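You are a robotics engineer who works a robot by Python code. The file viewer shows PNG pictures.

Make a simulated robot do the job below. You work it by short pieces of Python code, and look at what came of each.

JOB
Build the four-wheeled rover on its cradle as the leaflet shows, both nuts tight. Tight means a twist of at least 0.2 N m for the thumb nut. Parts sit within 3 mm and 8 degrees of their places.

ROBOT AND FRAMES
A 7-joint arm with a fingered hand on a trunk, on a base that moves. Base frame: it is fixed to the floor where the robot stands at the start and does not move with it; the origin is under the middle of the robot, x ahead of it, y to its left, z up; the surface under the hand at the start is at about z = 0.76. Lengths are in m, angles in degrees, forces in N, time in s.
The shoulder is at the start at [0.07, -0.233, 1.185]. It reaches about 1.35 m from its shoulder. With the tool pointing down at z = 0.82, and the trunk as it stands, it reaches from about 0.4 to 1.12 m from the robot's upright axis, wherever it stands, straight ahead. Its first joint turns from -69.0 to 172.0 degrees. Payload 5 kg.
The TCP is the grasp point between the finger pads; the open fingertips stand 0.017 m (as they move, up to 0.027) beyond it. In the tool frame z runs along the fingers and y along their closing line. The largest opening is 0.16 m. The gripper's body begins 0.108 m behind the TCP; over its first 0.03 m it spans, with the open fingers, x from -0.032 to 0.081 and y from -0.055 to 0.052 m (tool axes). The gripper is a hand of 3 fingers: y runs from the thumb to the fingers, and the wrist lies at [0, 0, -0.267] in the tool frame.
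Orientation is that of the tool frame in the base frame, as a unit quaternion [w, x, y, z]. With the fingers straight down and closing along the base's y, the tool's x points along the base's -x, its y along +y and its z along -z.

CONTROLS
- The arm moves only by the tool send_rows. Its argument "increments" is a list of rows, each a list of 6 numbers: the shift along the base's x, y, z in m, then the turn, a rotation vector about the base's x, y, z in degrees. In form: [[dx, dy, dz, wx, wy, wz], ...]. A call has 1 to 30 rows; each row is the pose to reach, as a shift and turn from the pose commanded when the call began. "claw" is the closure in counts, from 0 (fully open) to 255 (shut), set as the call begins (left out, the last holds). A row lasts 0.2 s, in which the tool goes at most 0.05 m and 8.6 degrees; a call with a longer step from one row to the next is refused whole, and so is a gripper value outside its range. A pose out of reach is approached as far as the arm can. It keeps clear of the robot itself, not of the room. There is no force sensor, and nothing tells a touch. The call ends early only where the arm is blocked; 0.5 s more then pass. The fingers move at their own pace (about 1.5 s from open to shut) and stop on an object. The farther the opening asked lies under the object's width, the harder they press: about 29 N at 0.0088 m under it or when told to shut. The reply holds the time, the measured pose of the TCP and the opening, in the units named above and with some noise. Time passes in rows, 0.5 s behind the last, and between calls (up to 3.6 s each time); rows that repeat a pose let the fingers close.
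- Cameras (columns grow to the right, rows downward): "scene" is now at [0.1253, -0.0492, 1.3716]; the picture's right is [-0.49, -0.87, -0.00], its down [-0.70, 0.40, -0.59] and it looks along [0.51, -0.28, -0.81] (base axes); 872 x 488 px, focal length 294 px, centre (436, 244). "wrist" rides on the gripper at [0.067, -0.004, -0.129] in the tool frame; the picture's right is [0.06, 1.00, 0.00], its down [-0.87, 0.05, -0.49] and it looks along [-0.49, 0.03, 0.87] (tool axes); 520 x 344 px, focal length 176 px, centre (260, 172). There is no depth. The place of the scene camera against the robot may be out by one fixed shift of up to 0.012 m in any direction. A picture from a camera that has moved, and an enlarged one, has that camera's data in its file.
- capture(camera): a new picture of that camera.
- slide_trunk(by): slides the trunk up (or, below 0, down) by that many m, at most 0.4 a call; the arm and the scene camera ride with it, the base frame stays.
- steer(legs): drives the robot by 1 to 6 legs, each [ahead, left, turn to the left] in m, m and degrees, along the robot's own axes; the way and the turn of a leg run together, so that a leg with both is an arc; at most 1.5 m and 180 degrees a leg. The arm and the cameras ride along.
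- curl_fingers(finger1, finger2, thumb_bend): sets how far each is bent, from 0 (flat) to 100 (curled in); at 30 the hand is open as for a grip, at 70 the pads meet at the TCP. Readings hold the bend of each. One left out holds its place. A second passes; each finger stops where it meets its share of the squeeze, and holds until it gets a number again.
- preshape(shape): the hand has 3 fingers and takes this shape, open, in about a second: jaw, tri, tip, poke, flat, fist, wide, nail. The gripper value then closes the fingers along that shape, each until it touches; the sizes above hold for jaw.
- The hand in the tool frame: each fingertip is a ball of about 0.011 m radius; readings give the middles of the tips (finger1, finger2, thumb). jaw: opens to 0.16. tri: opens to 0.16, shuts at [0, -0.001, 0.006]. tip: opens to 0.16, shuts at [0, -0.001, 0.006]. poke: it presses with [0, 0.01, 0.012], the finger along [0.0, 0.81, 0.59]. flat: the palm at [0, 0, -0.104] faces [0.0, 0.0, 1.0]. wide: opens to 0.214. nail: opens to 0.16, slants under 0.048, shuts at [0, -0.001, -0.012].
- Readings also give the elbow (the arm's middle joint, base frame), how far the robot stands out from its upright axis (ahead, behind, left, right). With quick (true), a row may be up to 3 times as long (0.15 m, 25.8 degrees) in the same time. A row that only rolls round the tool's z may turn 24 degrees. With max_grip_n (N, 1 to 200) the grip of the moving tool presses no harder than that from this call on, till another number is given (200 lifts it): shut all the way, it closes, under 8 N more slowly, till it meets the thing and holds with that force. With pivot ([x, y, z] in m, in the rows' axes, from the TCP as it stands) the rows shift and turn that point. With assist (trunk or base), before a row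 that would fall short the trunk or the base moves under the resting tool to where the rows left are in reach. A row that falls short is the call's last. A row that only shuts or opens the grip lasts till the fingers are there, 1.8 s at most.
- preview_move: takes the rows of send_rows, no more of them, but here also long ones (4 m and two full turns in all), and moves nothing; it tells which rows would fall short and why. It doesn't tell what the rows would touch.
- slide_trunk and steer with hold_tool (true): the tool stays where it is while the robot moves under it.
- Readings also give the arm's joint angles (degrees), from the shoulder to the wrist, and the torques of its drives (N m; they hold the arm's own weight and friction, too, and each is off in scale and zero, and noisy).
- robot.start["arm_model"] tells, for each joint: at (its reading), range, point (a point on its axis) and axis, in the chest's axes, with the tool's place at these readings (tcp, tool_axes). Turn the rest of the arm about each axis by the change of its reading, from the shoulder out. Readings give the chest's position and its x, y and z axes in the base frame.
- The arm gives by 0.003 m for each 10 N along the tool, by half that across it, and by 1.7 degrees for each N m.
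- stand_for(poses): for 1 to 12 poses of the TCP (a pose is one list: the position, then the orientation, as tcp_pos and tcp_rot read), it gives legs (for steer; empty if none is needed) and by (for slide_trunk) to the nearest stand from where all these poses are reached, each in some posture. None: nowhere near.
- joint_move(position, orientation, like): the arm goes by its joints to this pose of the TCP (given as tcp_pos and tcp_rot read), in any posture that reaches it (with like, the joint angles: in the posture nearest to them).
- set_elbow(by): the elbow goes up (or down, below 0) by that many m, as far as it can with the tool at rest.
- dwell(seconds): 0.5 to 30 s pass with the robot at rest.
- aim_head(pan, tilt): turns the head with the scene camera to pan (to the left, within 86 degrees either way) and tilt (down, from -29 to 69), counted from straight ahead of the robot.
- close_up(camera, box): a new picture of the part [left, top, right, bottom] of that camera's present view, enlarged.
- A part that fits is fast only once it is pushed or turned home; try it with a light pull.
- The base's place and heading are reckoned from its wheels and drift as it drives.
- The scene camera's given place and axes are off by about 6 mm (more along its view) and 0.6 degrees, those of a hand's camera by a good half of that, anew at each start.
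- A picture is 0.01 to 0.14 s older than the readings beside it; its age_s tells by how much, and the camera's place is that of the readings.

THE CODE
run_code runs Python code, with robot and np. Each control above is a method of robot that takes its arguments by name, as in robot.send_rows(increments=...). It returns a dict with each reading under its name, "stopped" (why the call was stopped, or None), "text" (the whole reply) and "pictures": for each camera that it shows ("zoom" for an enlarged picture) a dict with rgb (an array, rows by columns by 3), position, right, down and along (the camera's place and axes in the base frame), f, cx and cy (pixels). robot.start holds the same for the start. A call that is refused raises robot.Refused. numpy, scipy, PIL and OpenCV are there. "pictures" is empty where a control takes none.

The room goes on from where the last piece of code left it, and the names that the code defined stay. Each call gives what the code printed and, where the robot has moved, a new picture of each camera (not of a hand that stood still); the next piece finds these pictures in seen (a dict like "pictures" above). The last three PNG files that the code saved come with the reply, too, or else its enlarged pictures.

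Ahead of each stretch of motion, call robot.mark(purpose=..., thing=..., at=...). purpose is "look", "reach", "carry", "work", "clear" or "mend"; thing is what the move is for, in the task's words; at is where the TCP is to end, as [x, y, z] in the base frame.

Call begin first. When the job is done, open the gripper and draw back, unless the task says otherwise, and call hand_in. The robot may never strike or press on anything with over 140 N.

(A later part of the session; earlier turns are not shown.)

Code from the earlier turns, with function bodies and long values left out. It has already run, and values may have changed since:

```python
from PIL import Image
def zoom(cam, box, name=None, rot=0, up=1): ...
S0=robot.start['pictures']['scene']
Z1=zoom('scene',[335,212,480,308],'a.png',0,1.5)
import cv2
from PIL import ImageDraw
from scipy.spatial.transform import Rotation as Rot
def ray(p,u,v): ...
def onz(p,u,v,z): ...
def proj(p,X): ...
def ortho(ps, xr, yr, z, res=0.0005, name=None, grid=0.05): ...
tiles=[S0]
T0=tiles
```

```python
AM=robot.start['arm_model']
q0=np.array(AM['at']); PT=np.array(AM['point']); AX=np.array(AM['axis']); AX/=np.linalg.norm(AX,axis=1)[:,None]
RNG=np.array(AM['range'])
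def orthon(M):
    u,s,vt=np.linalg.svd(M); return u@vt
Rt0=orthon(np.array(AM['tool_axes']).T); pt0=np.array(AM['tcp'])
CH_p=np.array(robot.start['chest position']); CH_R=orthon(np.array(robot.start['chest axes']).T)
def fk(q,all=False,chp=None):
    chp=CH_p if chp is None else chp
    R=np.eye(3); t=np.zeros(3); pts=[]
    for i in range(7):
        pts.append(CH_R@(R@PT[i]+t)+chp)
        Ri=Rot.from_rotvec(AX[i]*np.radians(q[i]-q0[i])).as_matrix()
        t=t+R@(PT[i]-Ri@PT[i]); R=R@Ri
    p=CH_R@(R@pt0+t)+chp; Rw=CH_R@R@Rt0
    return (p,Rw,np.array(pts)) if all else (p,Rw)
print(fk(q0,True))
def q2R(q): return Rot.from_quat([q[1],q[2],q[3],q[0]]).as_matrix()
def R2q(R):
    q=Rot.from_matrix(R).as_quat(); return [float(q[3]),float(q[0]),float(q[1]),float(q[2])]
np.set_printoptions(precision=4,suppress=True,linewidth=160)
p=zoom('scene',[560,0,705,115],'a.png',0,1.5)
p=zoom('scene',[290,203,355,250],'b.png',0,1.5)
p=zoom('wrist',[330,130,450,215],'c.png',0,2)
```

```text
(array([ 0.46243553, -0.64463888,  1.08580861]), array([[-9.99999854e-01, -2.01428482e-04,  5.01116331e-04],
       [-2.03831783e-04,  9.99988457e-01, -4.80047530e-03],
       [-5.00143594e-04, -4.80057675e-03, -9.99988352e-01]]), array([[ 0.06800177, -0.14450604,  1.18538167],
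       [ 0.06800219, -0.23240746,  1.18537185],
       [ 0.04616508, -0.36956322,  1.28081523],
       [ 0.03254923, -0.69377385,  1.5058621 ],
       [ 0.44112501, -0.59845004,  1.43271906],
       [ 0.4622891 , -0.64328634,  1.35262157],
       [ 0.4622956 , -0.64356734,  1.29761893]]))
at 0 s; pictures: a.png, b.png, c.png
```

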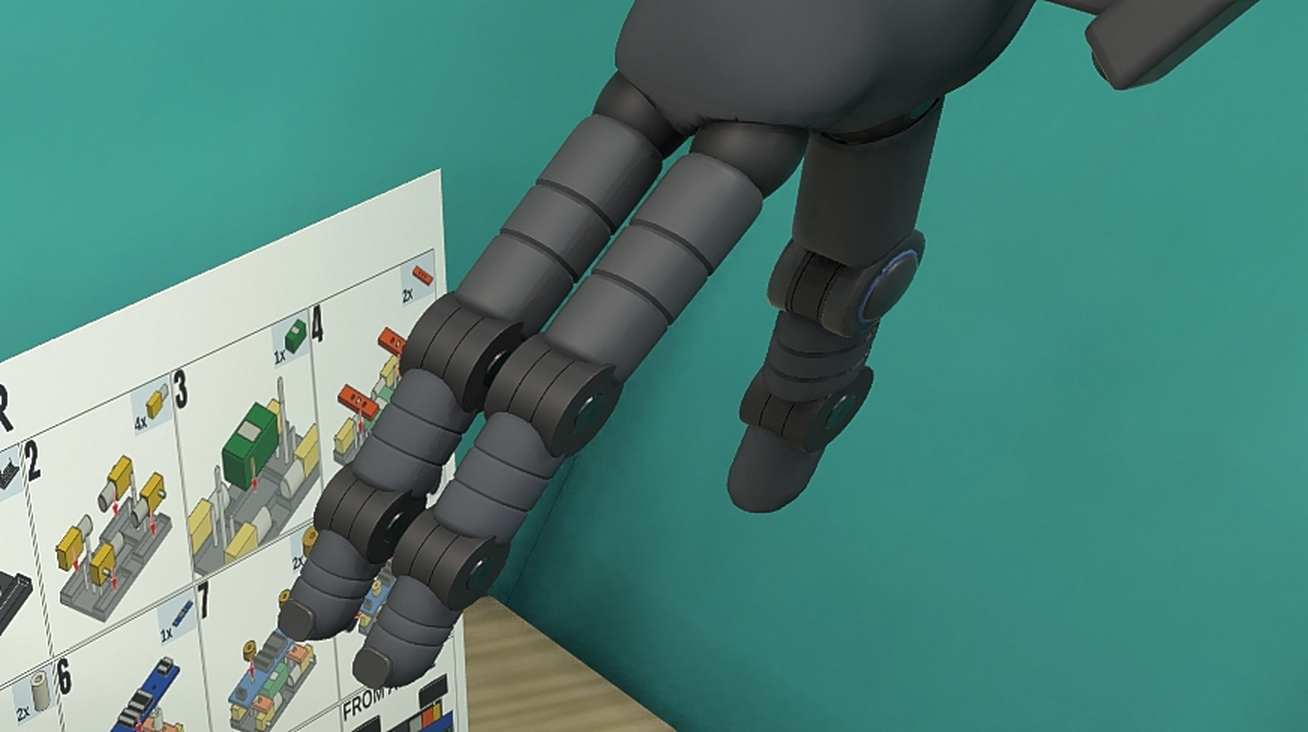

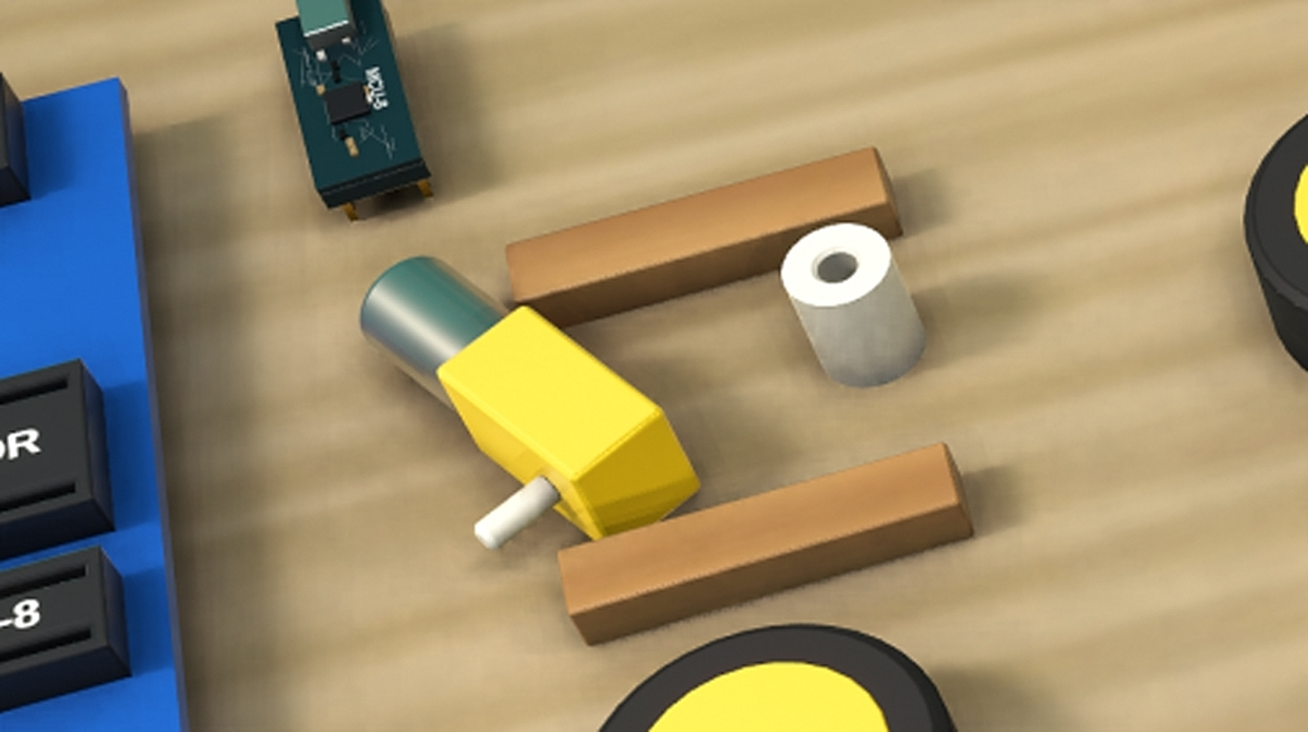

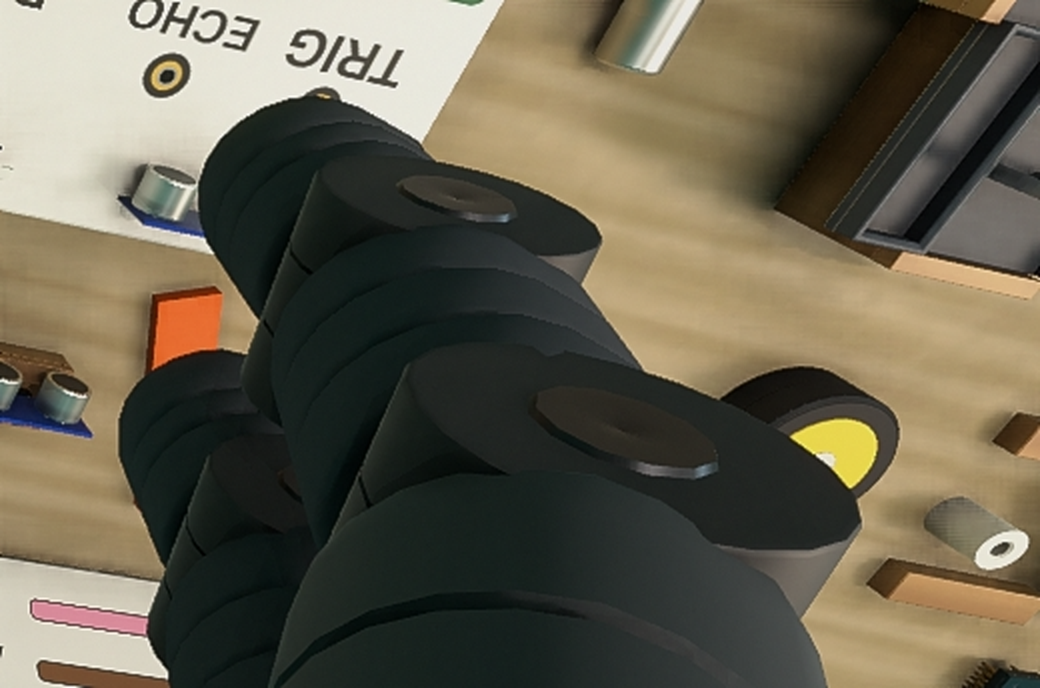

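```python
W0=robot.start['pictures']['wrist']
ZW1=zoom('wrist',[400,65,520,175],'a.png',0,2.5)
ZW2=zoom('wrist',[420,165,520,275],'b.png',0,2.5)
ZW3=zoom('wrist',[170,0,300,120],'c.png',0,2.5)
def pt(p,pts,z,up=1.5):
    return np.array([onz(p,u/up,v/up,z) for u,v in pts])
def height(p,base,top,z0=0.76,up=1.5):
    B=onz(p,base[0]/up,base[1]/up,z0); o,d=ray(p,top[0]/up,top[1]/up)
    t=((B-o)[:2]@d[:2])/(d[:2]@d[:2]); return B,(o+t*d)[2]-z0,np.linalg.norm((o+t*d-B)[:2])
print(height(Z1,(622,699),(598,616)), height(Z1,(787,643),(775,554)))
print('motor',height(Z1,(953,343),(951,311)),height(Z1,(1002,328),(1003,292)))
```

```text
(array([ 0.4044, -0.1195,  0.76  ]), np.float64(0.054738898462007635), np.float64(0.0014326260979469242)) (array([ 0.3964, -0.1702,  0.76  ]), np.float64(0.05625213365573545), np.float64(0.0013834666870306473))
motor (array([ 0.464 , -0.2678,  0.76  ]), np.float64(0.018483398443335575), np.float64(0.0011052435632163508)) (array([ 0.4611, -0.2847,  0.76  ]), np.float64(0.020658464241816166), np.float64(0.0005673460208545023))
at 0 s; pictures: a.png, b.png, c.png
```

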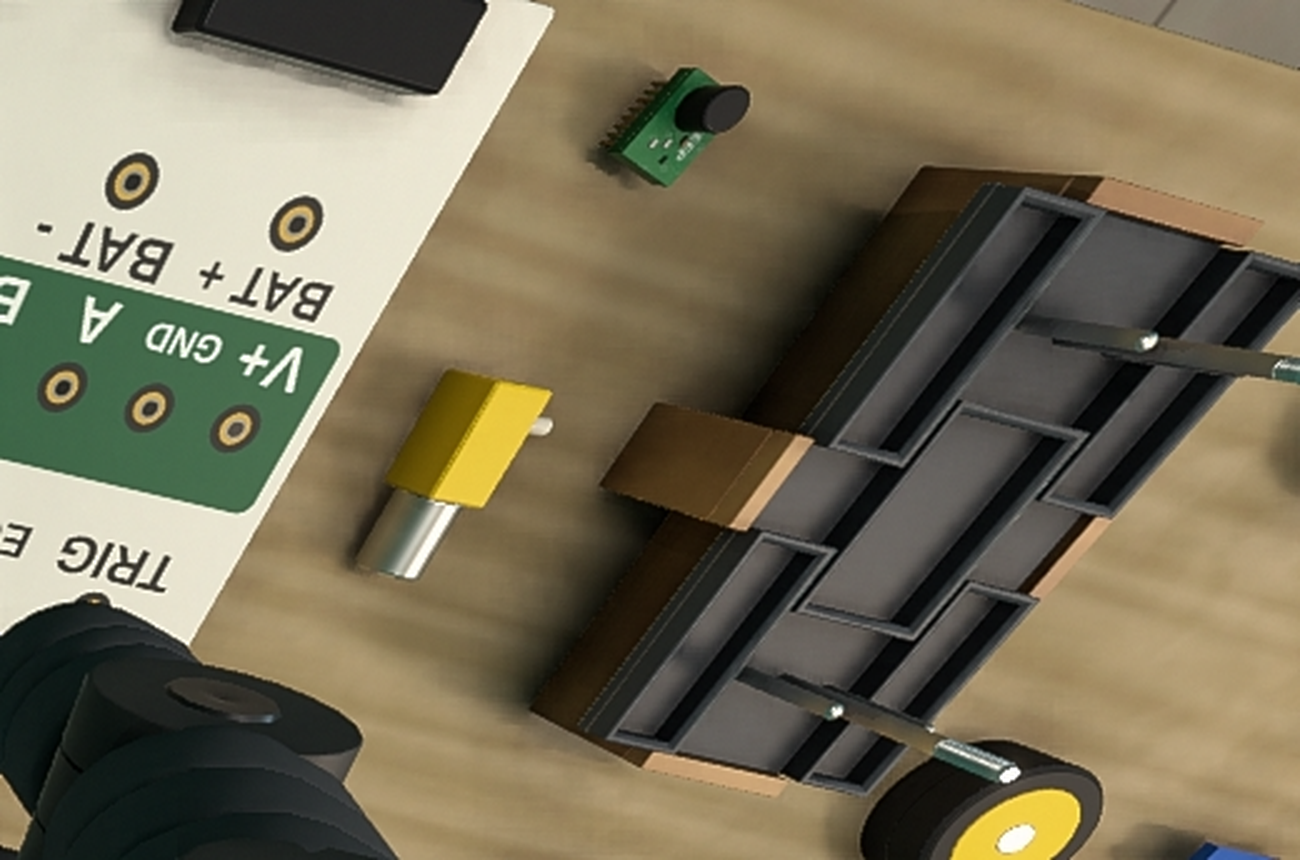

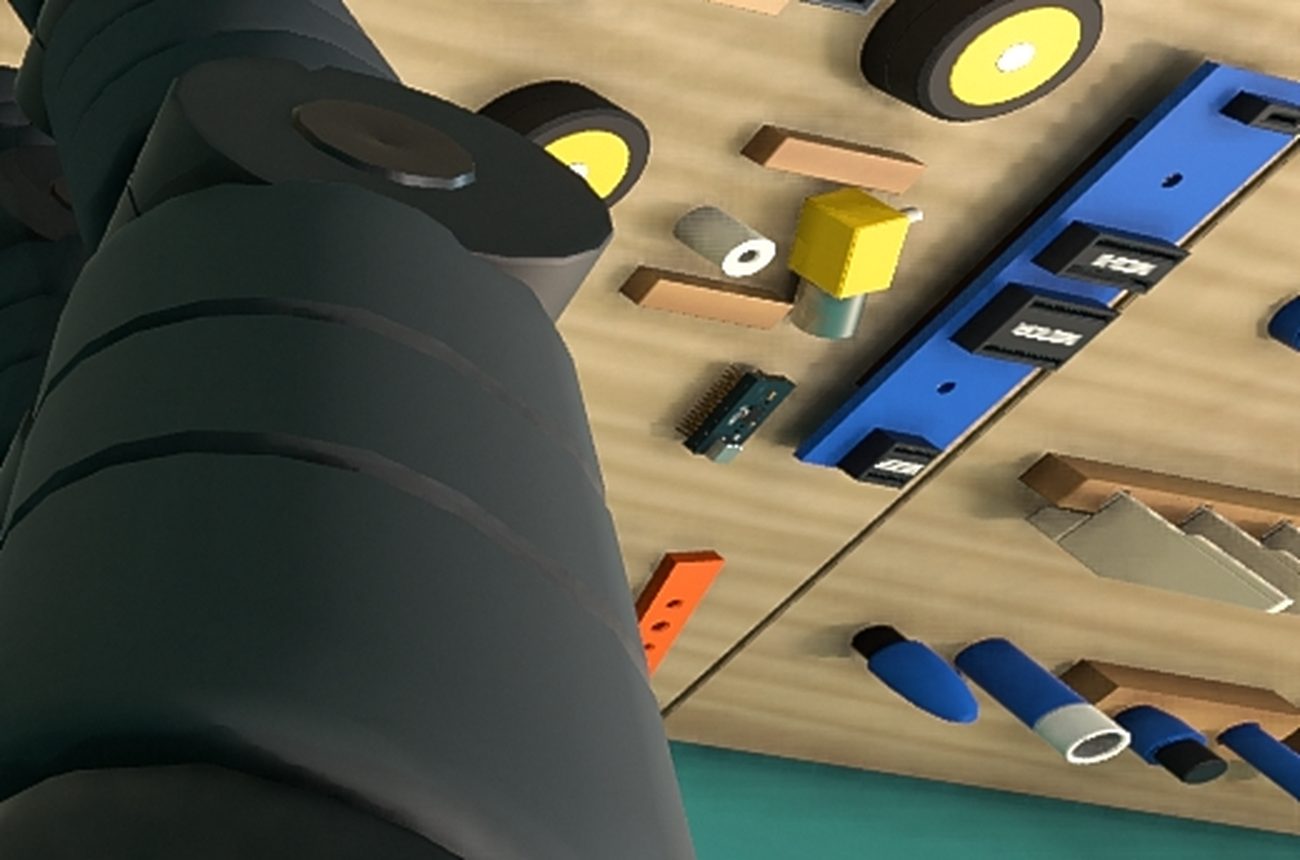

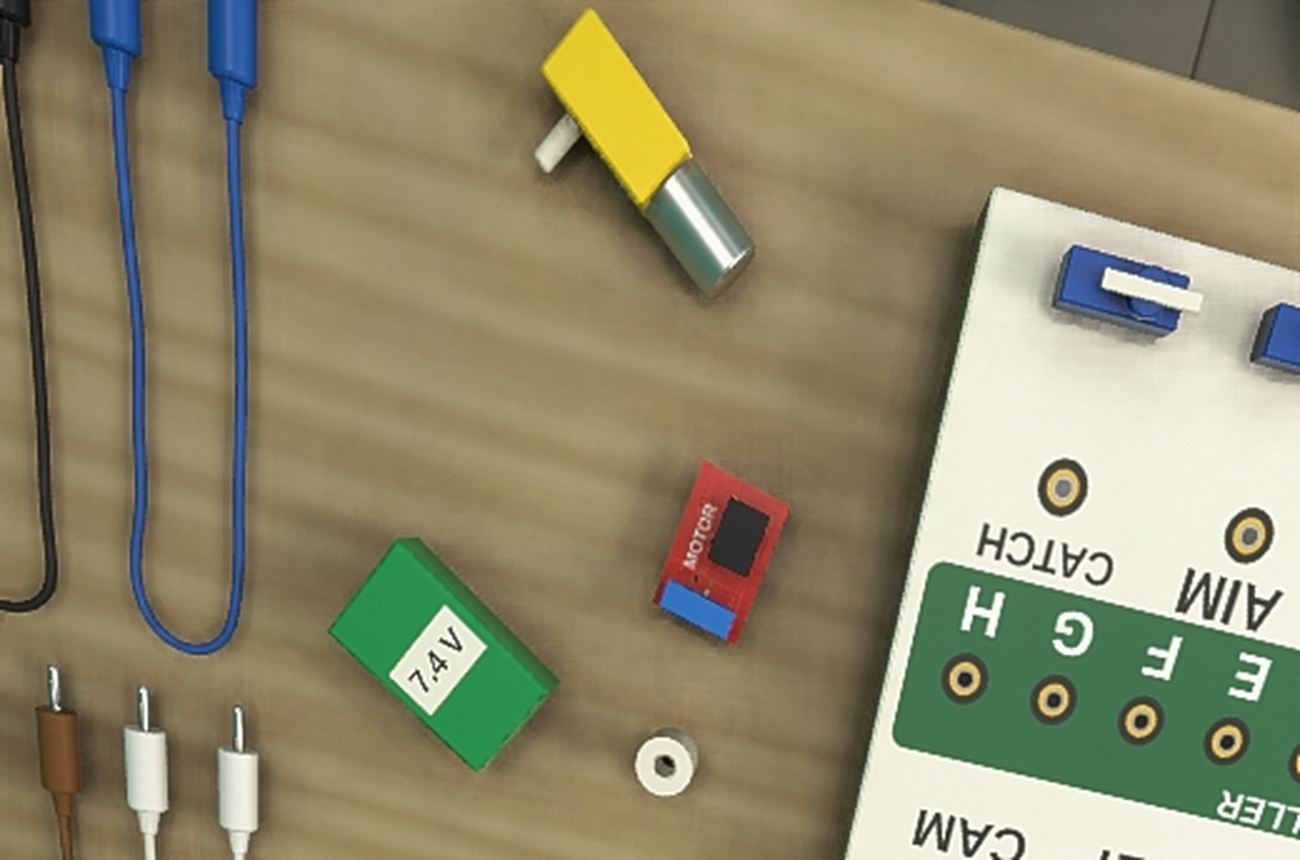

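```python
def tri(obs):
    A=np.zeros((3,3)); b=np.zeros(3); rs=[]
    for p,u,v in obs:
        o,d=ray(p,u,v); M=np.eye(3)-np.outer(d,d); A+=M; b+=M@o; rs.append((o,M))
    X=np.linalg.solve(A,b)
    return X,np.array([np.linalg.norm(M@(X-o)) for o,M in rs])
prs={'farstud':((526,83),(1009,774)),'FRpin':((592,141),(835,711)),'NRpin':((702,427),(1147,341)),'FRc':((673,94),(609,737)),'NRc':((851,518),(1023,187)),
'bFL':((504,277),(913,638)),'bNL':((563,451),(1087,433)),'bNR':((701,405),(960,402)),'bFR':((637,238),(797,611)),'cradle':((787,643),(921,167)),
'm1':((1003,292),(498,379)),'m2':((951,311),(552,392)),'m3':((906,226),(485,507)),'m4':((959,208),(436,499)),'mb':((1002,328),(448,370))}
TP={}
for k,(a,b) in prs.items():
    X,e=tri([(Z1,a[0]/1.5,a[1]/1.5),(ZW1,b[0]/2.5,b[1]/2.5)]); TP[k]=X; print(k,X,e)
zc=np.mean([TP[k][2] for k in ['FRc','NRc','bFL','bNL','bNR','bFR']])
cs=pt(Z1,[(375,181),(673,94),(851,518),(514,630)],zc); print(zc,cs)
c=cs.mean(0); ex=(cs[0]+cs[1]-cs[2]-cs[3]); ex/=np.linalg.norm(ex); ey=np.cross([0,0,1],ex); print(c,np.degrees(np.arctan2(ex[1],ex[0])))
loc=lambda X: np.stack([(X-c)@ex,(X-c)@ey,X[...,2]-zc],-1)
print(loc(cs))
print('NL pocket outer',loc(pt(Z1,[(450,426),(535,398),(602,600),(514,630)],zc)))
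print('NL pocket inner',loc(pt(Z1,[(461,432),(530,409),(592,596),(520,620)],zc)))
print('batt outer',loc(pt(Z1,[(504,277),(637,238),(701,405),(563,451)],zc)))
print('batt inner',loc(pt(Z1,[(514,283),(632,249),(691,400),(567,441)],zc)))
for k in ['farstud','FRpin','NRpin']: print(k,loc(TP[k]))
```

```text
farstud [ 0.5408 -0.1662  0.8713] [0.0005 0.0005]
FRpin [ 0.5382 -0.1822  0.837 ] [0.0005 0.0005]
NRpin [ 0.4323 -0.1656  0.8361] [0. 0.]
FRc [ 0.5602 -0.2189  0.8141] [0.0009 0.0009]
NRc [ 0.3992 -0.194   0.8113] [0.0004 0.0004]
bFL [ 0.5224 -0.1424  0.8126] [0.0006 0.0006]
bNL [ 0.4592 -0.1323  0.8115] [0.0002 0.0002]
bNR [ 0.4533 -0.174   0.8115] [0.0001 0.0001]
bFR [ 0.5157 -0.1839  0.8129] [0.0002 0.0002]
cradle [ 0.396  -0.1698  0.7616] [0.0003 0.0003]
m1 [ 0.4594 -0.2829  0.784 ] [0.0002 0.0002]
m2 [ 0.4618 -0.2649  0.7837] [0.0002 0.0002]
m3 [ 0.4968 -0.2687  0.7849] [0. 0.]
m4 [ 0.4944 -0.2868  0.7863] [0.0006 0.0006]
mb [ 0.4597 -0.283   0.7641] [0.0007 0.0007]
0.8123273940116237 [[ 0.5771 -0.1221  0.8123]
 [ 0.5626 -0.2194  0.8123]
 [ 0.3983 -0.1938  0.8123]
 [ 0.4135 -0.0966  0.8123]]
[ 0.4879 -0.158   0.8123] -8.847049303868607
[[ 0.0827  0.0492  0.    ]
 [ 0.0833 -0.0492  0.    ]
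 [-0.083  -0.0492  0.    ]
 [-0.083   0.0492  0.    ]]
NL pocket outer [[-0.0133  0.0494  0.    ]
 [-0.0128  0.0237  0.    ]
 [-0.0828  0.024   0.    ]
 [-0.083   0.0492  0.    ]]
NL pocket inner [[-0.0164  0.0469  0.    ]
 [-0.0159  0.0261  0.    ]
 [-0.0806  0.0263  0.    ]
 [-0.0806  0.0468  0.    ]]
batt outer [[ 0.0325  0.0209  0.    ]
 [ 0.0322 -0.0214  0.    ]
 [-0.0323 -0.0211  0.    ]
 [-0.033   0.021   0.    ]]
batt inner [[ 0.0293  0.0186  0.    ]
 [ 0.0288 -0.0187  0.    ]
 [-0.0296 -0.0189  0.    ]
 [-0.0302  0.019   0.    ]]
farstud [0.0535 0.     0.059 ]
FRpin [ 0.0535 -0.0162  0.0247]
NRpin [-0.0538 -0.016   0.0238]
at 0 s; pictures: none, as the robot has not moved
```

```python
for i in range(4):
    r=robot.capture(camera='wrist'); w=r['pictures']['wrist']
    print([k for k in r.keys()], w['position'], w['along'], w['right'], w['f'])
print(r['text'])
def Rdown(head):  # tool pointing down, tool y heading (deg)
    h=np.radians(head); y=np.array([np.cos(h),np.sin(h),0]); z=np.array([0,0,-1.]); return np.stack([np.cross(y,z),y,z],1)
cmd_p=np.array(robot.start['tcp_pos']); cmd_R=Rdown(90)
def rel(p,R): return list(np.array(p)-cmd_p)+list(np.degrees(Rot.from_matrix(R@cmd_R.T).as_rotvec()))
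def prev(poses):
    r=robot.preview_move(increments=[[float(x) for x in rel(p,R)] for p,R in poses]); print(r['text']); return r
r=prev([([0.31,-0.74,0.9],Rdown(160)),([0.31,-0.74,0.86],Rdown(225)),([0.31,-0.74,0.78],Rdown(225)),([0.31,-0.74,0.92],Rdown(225)),([0.44,-0.19,0.92],Rdown(171)),([0.44,-0.19,0.82],Rdown(171))])
print(r.keys())
```

```text
['stopped', 'text', 'taken', 'pictures'] [ 0.3999 -0.6557  1.21  ] [ 0.4886  0.0315 -0.872 ] [-0.0626  0.998   0.0009] 176.4
['stopped', 'text', 'taken', 'pictures'] [ 0.3999 -0.6557  1.21  ] [ 0.4886  0.0315 -0.872 ] [-0.0626  0.998   0.0009] 176.4
['stopped', 'text', 'taken', 'pictures'] [ 0.3999 -0.6557  1.21  ] [ 0.4886  0.0315 -0.872 ] [-0.0626  0.998   0.0009] 176.4
['stopped', 'text', 'taken', 'pictures'] [ 0.3999 -0.6557  1.21  ] [ 0.4886  0.0315 -0.872 ] [-0.0626  0.998   0.0009] 176.4
taken
would fall short: row 5, 6 (row 5: joint 4 at its end (1 is at the shoulder); short by 0.34 m and 33.0 degrees; the last pose is in reach with the trunk moved by 0.1 m; with assist the robot looks for a place from which the rows are in reach)
fingertips at the last pose, as now bent (base frame): [[0.348, -0.19, 0.815], [0.353, -0.161, 0.815], [0.53, -0.204, 0.817]]
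dict_keys(['stopped', 'text', 'would fall short', 'fingertips at the last pose, as now bent (base frame)', 'pictures'])
at 0 s; pictures: scene, wrist
```

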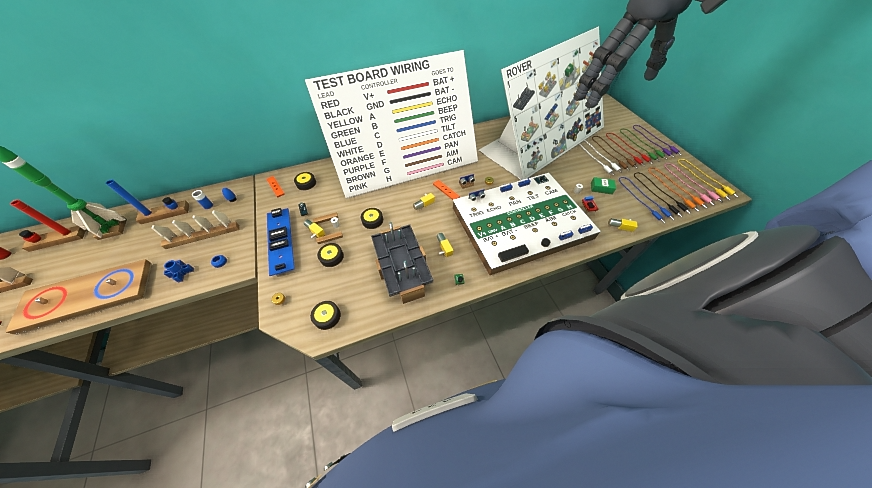

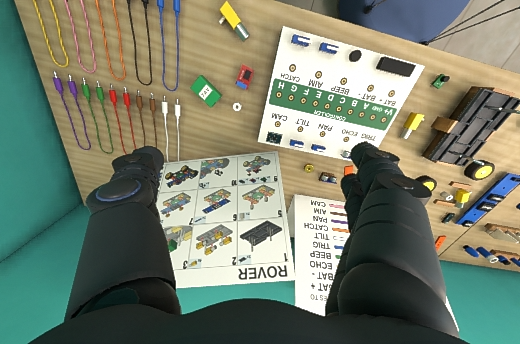

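```python
from scipy.optimize import least_squares
def ik(p,R,chp,qi=None,w=0.02):
    qi=q0.copy() if qi is None else qi.copy()
    mid=RNG.mean(1); half=(RNG[:,1]-RNG[:,0])/2
    def f(q):
        pp,RR=fk(q,chp=chp)
        m=(q-mid)/half
        return np.r_[(pp-p)*30,Rot.from_matrix(RR@R.T).as_rotvec()*10,w*(m[:6]**6)*10]
    s=least_squares(f,np.clip(qi,RNG[:,0]+1,RNG[:,1]-1),bounds=(RNG[:,0]-np.array([0,0,0,0,0,0,400]),RNG[:,1]+np.array([0,0,0,0,0,0,400])),x_scale=50,max_nfev=60)
    pp,RR=fk(s.x,chp=chp)
    marg=np.minimum(s.x-RNG[:,0],RNG[:,1]-s.x)[:6]
    return s.x,np.linalg.norm(pp-p),marg.min()
def Rtilt(head,tilt):  # tilt about tool y: positive -> tool z leans toward tool +x
    return Rdown(head)@Rot.from_euler('y',tilt,degrees=True).as_matrix()
tests={'NR':([0.43,-0.19,0.82],Rdown(90)),'NRhi':([0.43,-0.19,0.97],Rdown(90)),'NLhi':([0.43,-0.11,0.97],Rdown(90)),'FL':([0.55,-0.13,0.82],Rdown(90)),
'beep':([0.39,-0.26,0.78],Rdown(90)),'M4':([0.31,-0.73,0.78],Rdown(90)),'bar2':([0.95,0.05,0.77],Rdown(90)),'nut1':([0.545,0.12,0.78],Rdown(90)),
'wR':([0.41,-0.22,0.815],Rtilt(-9,-45)),'wR2':([0.41,-0.22,0.815],Rtilt(-9,45)),'wL':([0.43,-0.08,0.815],Rtilt(-9,45)),'wL2':([0.43,-0.08,0.815],Rtilt(-9,-45))}
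for k in ['wR','wR2']: print(k,tests[k][1][:,2])
for off in [(0,0,0.15),(0,0,0.3),(-0.15,0,0),(-0.12,0,0.12),(-0.1,0.15,0.1)]:
    print(off)
    for k,(p,R) in tests.items():
        q,e,m=ik(np.array(p),R,CH_p+np.array(off))
        print('   ',k,np.round(q),round(e,4),round(m,1),fk(q,True,CH_p+np.array(off))[2][3].round(2))
```

```text
wR [-0.1106 -0.6984 -0.7071]
wR2 [ 0.1106  0.6984 -0.7071]
(0, 0, 0.15)
    NR [-66. 147.  30. 141. -39. -17.  88.] 0.0276 0.0 [ 0.52 -0.52  1.5 ]
    NRhi [-57. 144.  46. 144. -55.   1.  98.] 0.0191 0.0 [ 0.48 -0.54  1.57]
    NLhi [-66. 147.  60. 144. -62.   1. 106.] 0.0165 0.0 [ 0.52 -0.51  1.52]
    FL [-66. 147.  37. 130. -41.  -7.  84.] 0.0526 0.0 [ 0.52 -0.52  1.5 ]
    beep [  85.   53. -121.  141.  -69.  -29.   83.] 0.0003 3.2 [ 0.43 -0.66  1.28]
    M4 [ 20. 107. -68. 117. -41.  -4.  12.] 0.0 27.2 [ 0.04 -0.78  1.46]
    bar2 [-66. 147.  42. 105. -28.   6.  71.] 0.2681 0.0 [ 0.52 -0.52  1.51]
    nut1 [-66. 147.  44. 132. -32.  -5.  87.] 0.2152 0.0 [ 0.52 -0.52  1.51]
    wR [  99.   -3. -143.  127.  -75.    8.  219.] 0.0001 4.4 [ 0.63 -0.18  1.4 ]
    wR2 [-13.  69. -14. 134. -51.  -2. 130.] 0.0001 9.9 [ 0.06 -0.75  1.12]
    wL [ 15.  59. -43. 136. -52. -17. 141.] 0.0001 7.8 [ 0.17 -0.7   1.04]
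    wL2 [-66. 147.  48. 139. -67.   4. 199.] 0.1903 0.0 [ 0.52 -0.51  1.51]
(0, 0, 0.3)
    NR [  72.   43. -116.  127.  -65.  -33.   80.] 0.0 17.2 [ 0.48 -0.59  1.33]
    NRhi [-66. 147.  30. 141. -39. -17.  88.] 0.0276 0.0 [ 0.52 -0.52  1.65]
    NLhi [-66. 147.  35. 141. -39. -14.  90.] 0.0662 0.0 [ 0.52 -0.52  1.65]
    FL [  77.   34. -115.  114.  -64.  -23.   77.] 0.0 19.8 [ 0.54 -0.52  1.36]
    beep [  60.   54. -108.  126.  -63.  -39.   66.] 0.0 17.7 [ 0.37 -0.67  1.29]
    M4 [  4.  94. -61. 106. -33.  -9.   8.] 0.0 38.2 [ 0.09 -0.79  1.5 ]
    bar2 [-66. 147.  33. 107. -20.   2.  69.] 0.3656 0.0 [ 0.52 -0.52  1.65]
    nut1 [-66. 147.  32. 131. -21.  -8.  80.] 0.3138 0.0 [ 0.52 -0.52  1.65]
    wR [  83.   -2. -146.  112.  -78.   -1.  214.] 0.0001 0.9 [ 0.62 -0.19  1.39]
    wR2 [ -5.  66. -37. 120. -39.  -3. 116.] 0.0 24.0 [ 0.08 -0.73  1.23]
    wL [  5.  53. -46. 122. -44. -16. 122.] 0.0 22.3 [ 0.13 -0.66  1.13]
    wL2 [  84.  -14. -143.  101.  -78.   10.  213.] 0.0001 4.5 [ 0.6  -0.07  1.4 ]
(-0.15, 0, 0)
    NR [-60. 143.  49. 129. -58.   5.  85.] 0.0003 3.7 [ 0.33 -0.55  1.4 ]
    NRhi [-48. 140.  56. 130. -66.  21.  85.] 0.0001 6.6 [ 0.27 -0.57  1.47]
    NLhi [-55. 147.  65. 128. -69.  20.  93.] 0.0003 0.2 [ 0.33 -0.51  1.46]
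    FL [-66. 147.  56. 114. -61.  10.  78.] 0.0163 0.0 [ 0.37 -0.51  1.36]
    beep [-57. 138.  37. 133. -53.  -1.  80.] 0.0002 8.6 [ 0.3  -0.59  1.4 ]
    M4 [ -5. 115. -29. 113. -50.  11.  21.] 0.0 31.1 [-0.03 -0.75  1.4 ]
    bar2 [-66. 147.  51.  94. -34.  11.  66.] 0.2624 0.0 [ 0.37 -0.51  1.36]
    nut1 [-66. 147.  58. 121. -44.   5.  86.] 0.1578 0.0 [ 0.37 -0.51  1.37]
    wR [-66. 147.  53. 129. -84.   7. 188.] 0.0729 0.0 [ 0.37 -0.51  1.36]
    wR2 [ 53.  76. -63. 129. -49.  11. 149.] 0.0 14.8 [ 0.06 -0.77  1.1 ]
    wL [-58. 136.  25. 131.  -0.   2. 168.] 0.0002 8.0 [ 0.29 -0.61  1.38]
    wL2 [-66. 147.  63. 129. -84.  12. 189.] 0.1484 0.0 [ 0.37 -0.51  1.37]
(-0.12, 0, 0.12)
    NR [-66. 147.  38. 129. -46.  -6.  84.] 0.0102 0.0 [ 0.4  -0.52  1.47]
    NRhi [-57. 142.  50. 134. -60.   7.  89.] 0.0002 5.1 [ 0.35 -0.56  1.54]
    NLhi [-66. 147.  64. 132. -67.   7.  96.] 0.0019 0.0 [ 0.4  -0.51  1.49]
    FL [-66. 147.  42. 119. -44.   2.  78.] 0.0513 0.0 [ 0.4  -0.52  1.48]
    beep [-66. 146.  27. 131. -39. -12.  79.] 0.0007 0.0 [ 0.39 -0.54  1.47]
    M4 [-10. 106. -31. 110. -46.   2.  18.] 0.0 33.5 [ 0.   -0.78  1.43]
    bar2 [-66. 147.  43.  99. -28.   8.  68.] 0.3048 0.0 [ 0.4  -0.52  1.48]
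    nut1 [-66. 147.  47. 124. -34.  -1.  84.] 0.2083 0.0 [ 0.4  -0.52  1.48]
    wR [-66. 147.  44. 131. -76.   1. 189.] 0.122 0.0 [ 0.4  -0.52  1.48]
    wR2 [ 29.  72. -51. 126. -47.   5. 138.] 0.0 18.4 [ 0.06 -0.76  1.14]
    wL [ 42.  59. -64. 127. -48.  -8. 147.] 0.0 17.1 [ 0.17 -0.7   1.08]
    wL2 [-66. 147.  52. 131. -72.   5. 190.] 0.1797 0.0 [ 0.4  -0.51  1.48]
(-0.1, 0.15, 0.1)
    NR [-56. 135.  24. 131. -45.  -5.  70.] 0.0002 9.8 [ 0.32 -0.47  1.48]
    NRhi [-41. 129.  32. 135. -59.   9.  72.] 0.0001 8.7 [ 0.23 -0.51  1.54]
    NLhi [-49. 135.  42. 137. -59.   8.  82.] 0.0002 7.2 [ 0.3  -0.46  1.54]
    FL [-64. 142.  36. 117. -48.   3.  71.] 0.0003 2.5 [ 0.39 -0.41  1.46]
    beep [  95.   71. -118.  130.  -70.  -14.   56.] 0.0001 13.6 [ 0.18 -0.6   1.29]
    M4 [ -4. 107. -41.  95. -44.  14.   5.] 0.0 39.6 [ 0.01 -0.63  1.43]
    bar2 [-66. 147.  40.  94. -31.  11.  63.] 0.2147 0.0 [ 0.42 -0.37  1.46]
    nut1 [-66. 147.  44. 123. -40.  -1.  82.] 0.1076 0.0 [ 0.42 -0.37  1.46]
    wR [ 106.   16. -147.  125.  -81.    0.  197.] 0.0001 0.0 [ 0.5  -0.22  1.41]
    wR2 [  6.  86. -31. 121. -42.  20. 129.] 0.0 23.5 [ 0.01 -0.64  1.23]
    wL [ 29.  74. -50. 127. -47.   6. 139.] 0.0 17.5 [ 0.08 -0.61  1.14]
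    wL2 [-66. 147.  46. 131. -79.   2. 189.] 0.1117 0.0 [ 0.42 -0.37  1.46]
at 0 s; pictures: none, as the robot has not moved
```

```python
qB=np.array([70,45,-110,120,-60,-20,80.])
def ikbest(p,R,chp):
    best=None
    for qi in [qB,np.array([30,70,-60,120,-45,0,80.]),np.array([110,20,-130,100,-60,0,80.])]:
        q,e,m=ik(np.array(p),R,chp,qi)
        sc=m-e*1e4
        if best is None or sc>best[0]: best=(sc,q,e,m)
    return best[1:]
for off in [(0,0,0.2),(0,0,0.33),(-0.12,0,0.2),(0,0.2,0.2),(-0.08,0.2,0.15),(-0.05,0.3,0.2)]:
    print(off)
    for k,(p,R) in tests.items():
        q,e,m=ikbest(p,R,CH_p+np.array(off))
        print('   ',k,np.round(q),round(e,4),round(m,1),fk(q,True,CH_p+np.array(off))[2][3].round(2))
```

```text
(0, 0, 0.2)
    NR [  86.   42. -121.  136.  -67.  -26.   90.] 0.0001 8.1 [ 0.51 -0.58  1.33]
    NRhi [ 110.   39. -127.  144.  -63.   -8.   98.] 0.0096 0.0 [ 0.5  -0.56  1.52]
    NLhi [ 107.   28. -120.  144.  -65.   -8.  110.] 0.0005 0.3 [ 0.56 -0.47  1.51]
    FL [  89.   34. -118.  122.  -65.  -16.   85.] 0.0 18.6 [ 0.55 -0.52  1.36]
    beep [  76.   54. -118.  136.  -67.  -33.   78.] 0.0002 7.7 [ 0.41 -0.67  1.28]
    M4 [ 24. 102. -74. 113. -40.  -7.  10.] 0.0 30.6 [ 0.04 -0.79  1.47]
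    bar2 [  81.   -2. -115.   41.  -67.   13.   48.] 0.0 17.4 [ 0.62 -0.18  1.29]
    nut1 [  86.    5. -118.  107.  -64.  -12.  100.] 0.0 20.0 [ 0.63 -0.25  1.33]
    wR [  94.   -3. -144.  122.  -76.    4.  218.] 0.0001 2.9 [ 0.63 -0.18  1.39]
    wR2 [-12.  67. -20. 130. -48.  -3. 125.] 0.0 14.3 [ 0.05 -0.75  1.15]
    wL [  9.  56. -42. 132. -50. -17. 134.] 0.0001 12.4 [ 0.15 -0.68  1.06]
    wL2 [  95.  -15. -139.  112.  -76.   16.  216.] 0.0001 7.5 [ 0.61 -0.07  1.4 ]
(0, 0, 0.33)
    NR [  67.   43. -114.  124.  -64.  -35.   76.] 0.0 19.6 [ 0.46 -0.59  1.34]
    NRhi [  89.   41. -121.  137.  -68.  -24.   91.] 0.0002 6.5 [ 0.51 -0.58  1.49]
    NLhi [  90.   29. -122.  136.  -67.  -22.  102.] 0.0001 8.3 [ 0.57 -0.48  1.49]
    FL [  73.   34. -113.  111.  -64.  -25.   74.] 0.0 20.4 [ 0.53 -0.52  1.36]
    beep [  55.   54. -105.  123.  -61.  -40.   61.] 0.0 20.9 [ 0.36 -0.66  1.3 ]
    M4 [  4.  91. -61. 103. -33. -10.   7.] 0.0 41.0 [ 0.09 -0.79  1.5 ]
    bar2 [  71.  -13. -134.   18.  -56.   28.   48.] 0.0011 10.2 [ 0.57 -0.08  1.31]
    nut1 [  71.    7. -115.   95.  -64.  -21.   88.] 0.0 19.9 [ 0.6  -0.26  1.32]
    wR [  80.   -2. -146.  108.  -78.   -3.  212.] 0.0 0.6 [ 0.62 -0.19  1.39]
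    wR2 [  3.  67. -50. 117. -33.  -1. 116.] 0.0 26.9 [ 0.11 -0.74  1.27]
    wL [  9.  54. -54. 119. -37. -15. 120.] 0.0 25.4 [ 0.15 -0.67  1.17]
    wL2 [  81.  -14. -143.   98.  -79.    8.  211.] 0.0001 3.7 [ 0.59 -0.07  1.4 ]
(-0.12, 0, 0.2)
    NR [  88.   41. -118.  123.  -66.  -16.   79.] 0.0 18.2 [ 0.39 -0.58  1.35]
    NRhi [ 107.   41. -121.  131.  -67.   -3.   86.] 0.0001 12.7 [ 0.38 -0.58  1.5 ]
    NLhi [ 106.   31. -119.  130.  -65.   -2.   94.] 0.0 14.3 [ 0.43 -0.5   1.51]
    FL [  90.   32. -116.  107.  -65.   -8.   74.] 0.0 19.4 [ 0.44 -0.5   1.37]
    beep [  81.   51. -115.  124.  -66.  -22.   70.] 0.0 18.4 [ 0.32 -0.65  1.31]
    M4 [-13.  95. -27. 105. -51.  -4.  13.] 0.0 33.5 [-0.01 -0.79  1.41]
    bar2 [ 66. -14.  -6.   9.  -0. -75. -74.] 0.0097 7.4 [ 0.46 -0.09  1.2 ]
    nut1 [  86.    6. -116.   93.  -64.   -5.   86.] 0.0 20.2 [ 0.51 -0.26  1.33]
    wR [  97.   -0. -145.  110.  -77.    8.  202.] 0.0001 2.1 [ 0.51 -0.21  1.42]
    wR2 [ 26.  69. -56. 120. -42.   3. 131.] 0.0 24.4 [ 0.07 -0.75  1.19]
    wL [ 35.  57. -64. 121. -44.  -9. 139.] 0.0 23.2 [ 0.16 -0.68  1.12]
    wL2 [  96.  -13. -142.   99.  -78.   18.  201.] 0.0001 5.0 [ 0.49 -0.08  1.42]
(0, 0.2, 0.2)
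    NR [  80.   72. -112.  133.  -68.  -23.   57.] 0.0001 11.2 [ 0.27 -0.55  1.34]
    NRhi [ 113.   73. -127.  142.  -76.   -8.   66.] 0.0004 1.8 [ 0.25 -0.56  1.44]
    NLhi [ 111.   60. -127.  144.  -70.   -8.   79.] 0.0063 0.0 [ 0.36 -0.5   1.47]
    FL [  87.   58. -115.  122.  -66.  -16.   61.] 0.0 17.5 [ 0.4  -0.49  1.35]
    beep [ 61.  81. -98. 130. -63. -26.  42.] 0.0001 14.3 [ 0.17 -0.58  1.32]
    M4 [ 18. 101. -70.  89. -38.  11.  -4.] 0.0 45.9 [ 0.06 -0.59  1.46]
    bar2 [  83.   16. -114.   54.  -65.    9.   42.] 0.0 19.1 [ 0.61 -0.15  1.3 ]
    nut1 [  85.   28. -118.  118.  -65.  -18.   87.] 0.0 19.1 [ 0.58 -0.27  1.32]
    wR [  92.   24. -147.  127.  -84.  -14.  205.] 0.0038 0.0 [ 0.59 -0.24  1.37]
    wR2 [ 12.  92. -59. 118. -25.  22. 119.] 0.0 26.0 [ 0.09 -0.59  1.38]
    wL [  7.  81. -46. 126. -33.   6. 125.] 0.0 18.3 [ 0.11 -0.58  1.27]
    wL2 [  94.    4. -146.  123.  -77.   -0.  213.] 0.0001 0.7 [ 0.63 -0.05  1.4 ]
(-0.08, 0.2, 0.15)
    NR [  93.   67. -118.  128.  -69.  -14.   58.] 0.0001 14.7 [ 0.24 -0.54  1.33]
    NRhi [ 121.   67. -129.  135.  -75.    1.   64.] 0.0002 9.1 [ 0.21 -0.54  1.44]
    NLhi [ 117.   57. -125.  137.  -71.    1.   76.] 0.0002 6.7 [ 0.29 -0.49  1.47]
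    FL [  95.   54. -118.  115.  -67.   -7.   60.] 0.0 16.8 [ 0.35 -0.46  1.35]
    beep [  82.   77. -110.  126.  -68.  -18.   46.] 0.0 16.1 [ 0.15 -0.57  1.3 ]
    M4 [ -4. 102. -43.  87. -43.  14.  -1.] 0.0 40.7 [ 0.02 -0.59  1.43]
    bar2 [  84.    4. -120.   30.  -68.   23.   31.] 0.0001 15.9 [ 0.55 -0.04  1.26]
    nut1 [  91.   27. -117.  112.  -65.   -9.   83.] 0.0 19.4 [ 0.5  -0.26  1.33]
    wR [ 100.   23. -147.  123.  -84.   -8.  196.] 0.0002 0.0 [ 0.51 -0.24  1.4 ]
    wR2 [ 12.  89. -45. 115. -36.  24. 123.] 0.0 28.6 [ 0.02 -0.59  1.31]
    wL [ 16.  76. -42. 123. -44.   9. 131.] 0.0 21.4 [ 0.06 -0.57  1.19]
    wL2 [ 102.    5. -146.  119.  -77.    5.  203.] 0.0001 1.2 [ 0.54 -0.06  1.42]
(-0.05, 0.3, 0.2)
    NR [  79.   78. -107.  123.  -67.  -17.   41.] 0.0 17.0 [ 0.16 -0.48  1.35]
    NRhi [ 115.   81. -126.  131.  -79.   -4.   48.] 0.0002 5.0 [ 0.13 -0.48  1.41]
    NLhi [ 113.   72. -126.  136.  -75.   -5.   61.] 0.0002 8.5 [ 0.21 -0.46  1.44]
    FL [  87.   64. -113.  113.  -66.  -11.   47.] 0.0 17.7 [ 0.29 -0.42  1.35]
    beep [ 59.  85. -91. 119. -62. -17.  29.] 0.0 22.3 [ 0.09 -0.49  1.34]
    M4 [ -8.  94. -37.  68. -48.  19. -15.] 0.0 36.3 [ 0.05 -0.49  1.39]
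    bar2 [  81.   15. -114.   39.  -66.   15.   29.] 0.0 18.1 [ 0.56 -0.05  1.29]
    nut1 [  84.   39. -116.  115.  -65.  -16.   73.] 0.0 19.2 [ 0.47 -0.26  1.32]
    wR [  95.   38. -147.  120.  -84.  -21.  186.] 0.0078 0.0 [ 0.47 -0.26  1.39]
    wR2 [ 11.  91. -52. 106. -32.  33. 114.] 0.0 38.5 [ 0.04 -0.49  1.37]
    wL [  8.  83. -44. 115. -36.  18. 121.] 0.0 28.5 [ 0.06 -0.49  1.3 ]
    wL2 [  95.   18. -147.  120.  -82.   -8.  200.] 0.0001 0.0 [ 0.56 -0.08  1.4 ]
at 0 s; pictures: none, as the robot has not moved
```

```python
rng=np.random.default_rng(0)
def ikglob(p,R,chp,n=8):
    best=None
    for i in range(n):
        qi=[qB,np.array([30,70,-60,120,-45,0,80.]),np.array([110,20,-130,100,-60,0,80.])][i] if i<3 else rng.uniform(RNG[:,0],RNG[:,1])
        q,e,m=ik(np.array(p),R,chp,qi)
        ea=np.degrees(Rot.from_matrix(fk(q,chp=chp)[1]@R.T).magnitude())
        sc=m-e*1e4-ea*10
        if best is None or sc>best[0]: best=(sc,q,e,ea,m)
    return best[1:]
for off in [(0,0,-0.1),(0,0,0.1),(0,0,0.3),(0,0.3,0.1),(0,0.5,0.1),(0,0.5,0.3)]:
    print(off)
    for k,(p,R) in {'R70':([0.41,-0.22,0.815],Rtilt(-9,70)),'L70n':([0.43,-0.08,0.815],Rtilt(171,70)),'L70f':([0.57,-0.10,0.815],Rtilt(171,70))}.items():
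        q,e,ea,m=ikglob(p,R,CH_p+np.array(off))
        print('   ',k,R[:,2].round(2),np.round(q),round(e,4),round(ea,1),round(m,1),fk(q,True,CH_p+np.array(off))[2][3].round(2))
```

```text
(0, 0, -0.1)
    R70 [ 0.15  0.93 -0.34] [ 17. 102. -51. 142.  -5.  29. 145.] 0.0003 0.0 1.9 [ 0.06 -0.79  1.18]
    L70n [-0.15 -0.93 -0.34] [ 124.  -23. -132.  121.  -84.   50.   24.] 0.0149 4.4 0.0 [0.5  0.01 1.35]
    L70f [-0.15 -0.93 -0.34] [ 125.  -23. -145.  109.  -84.   44.    6.] 0.0205 6.1 0.0 [0.5  0.01 1.35]
(0, 0, 0.1)
    R70 [ 0.15  0.93 -0.34] [  -2.   84.  -45.  128.  -12.   26. -234.] 0.0 0.0 15.6 [ 0.09 -0.79  1.2 ]
    L70n [-0.15 -0.93 -0.34] [ 101.  -23. -142.  109.  -84.   36.   30.] 0.0211 6.5 0.0 [0.57 0.01 1.35]
    L70f [-0.15 -0.93 -0.34] [ 105.  -23. -147.  101.  -84.   33.   16.] 0.027 9.2 0.0 [0.57 0.   1.39]
(0, 0, 0.3)
    R70 [ 0.15  0.93 -0.34] [  4.  68. -58. 108. -17.  30. 112.] 0.0 0.0 35.9 [ 0.1  -0.74  1.25]
    L70n [-0.15 -0.93 -0.34] [  82.  -21. -147.   95.  -84.   23.   30.] 0.0287 12.4 0.0 [ 0.57 -0.01  1.39]
    L70f [-0.15 -0.93 -0.34] [  85.  -15. -147.   86.  -84.   18.   15.] 0.0281 17.4 0.0 [ 0.6  -0.07  1.41]
(0, 0.3, 0.1)
    R70 [ 0.15  0.93 -0.34] [  6.  98. -62. 104.  -1.  62. 126.] 0.0 0.0 39.6 [ 0.08 -0.49  1.34]
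    L70n [-0.15 -0.93 -0.34] [-11. -23.  -3. 125.  84.   6.  67.] 0.0413 11.7 0.0 [0.01 0.29 0.77]
    L70f [-0.15 -0.93 -0.34] [ 105.   12. -147.  115.  -84.    7.   12.] 0.044 19.6 0.0 [ 0.61 -0.03  1.4 ]
(0, 0.5, 0.1)
    R70 [ 0.15  0.93 -0.34] [ -9.  94. -40.  77. -38.  83.  95.] 0.0 0.0 31.5 [ 0.1  -0.29  1.29]
    L70n [-0.15 -0.93 -0.34] [  5. -21.  21. 123.  80.  -5.  56.] 0.0002 0.0 2.0 [0.15 0.46 0.76]
    L70f [-0.15 -0.93 -0.34] [ 20. -19.  26. 107.  78.  -1.  58.] 0.0002 0.0 3.5 [0.28 0.44 0.79]
(0, 0.5, 0.3)
    R70 [ 0.15  0.93 -0.34] [ 31.  76. -95.  57.  -2.  87. 116.] 0.0 0.0 28.4 [ 0.16 -0.27  1.34]
    L70n [-0.15 -0.93 -0.34] [ -1. -18.  22. 101.  76.  -5.  83.] 0.0002 0.0 5.4 [0.09 0.42 0.95]
    L70f [-0.15 -0.93 -0.34] [  74.  -22.  143.   91.  -30.   22. -333.] 0.0003 0.0 1.4 [0.57 0.45 1.31]
at 0 s; pictures: none, as the robot has not moved
```

```python
def P7(p,R): return [float(x) for x in p]+R2q(R)
wl=[P7([0.43,-0.08,0.815],Rtilt(171,70)),P7([0.57,-0.10,0.815],Rtilt(171,70)),P7([0.44,-0.03,0.815],Rtilt(171,70))]
wr=[P7([0.41,-0.22,0.815],Rtilt(-9,70)),P7([0.55,-0.24,0.815],Rtilt(-9,70))]
rest=[P7([0.31,-0.73,0.78],Rdown(225)),P7([0.95,0.05,0.77],Rdown(100)),P7([0.43,-0.15,0.97],Rdown(90)),P7([0.45,-0.79,0.78],Rdown(130))]
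for nm,ps in [('L',wl),('L+R',wl+wr),('all',wl+wr+rest),('R+rest',wr+rest)]:
    try:
        r=robot.stand_for(poses=ps); print(nm,r['text'])
    except Exception as e: print(nm,e)
im=ortho([S0]+T0[1:],[-0.2,1.2],[-1.1,1.2],0.76,0.002,'a.png',grid=0.2)
```

```text
L legs: None
by: None
L+R legs: None
by: None
all legs: None
by: None
R+rest legs: [[0.0, 0.075, 0.0]]
by: -0.2
at 0 s; pictures: scene, wrist, a.png
```

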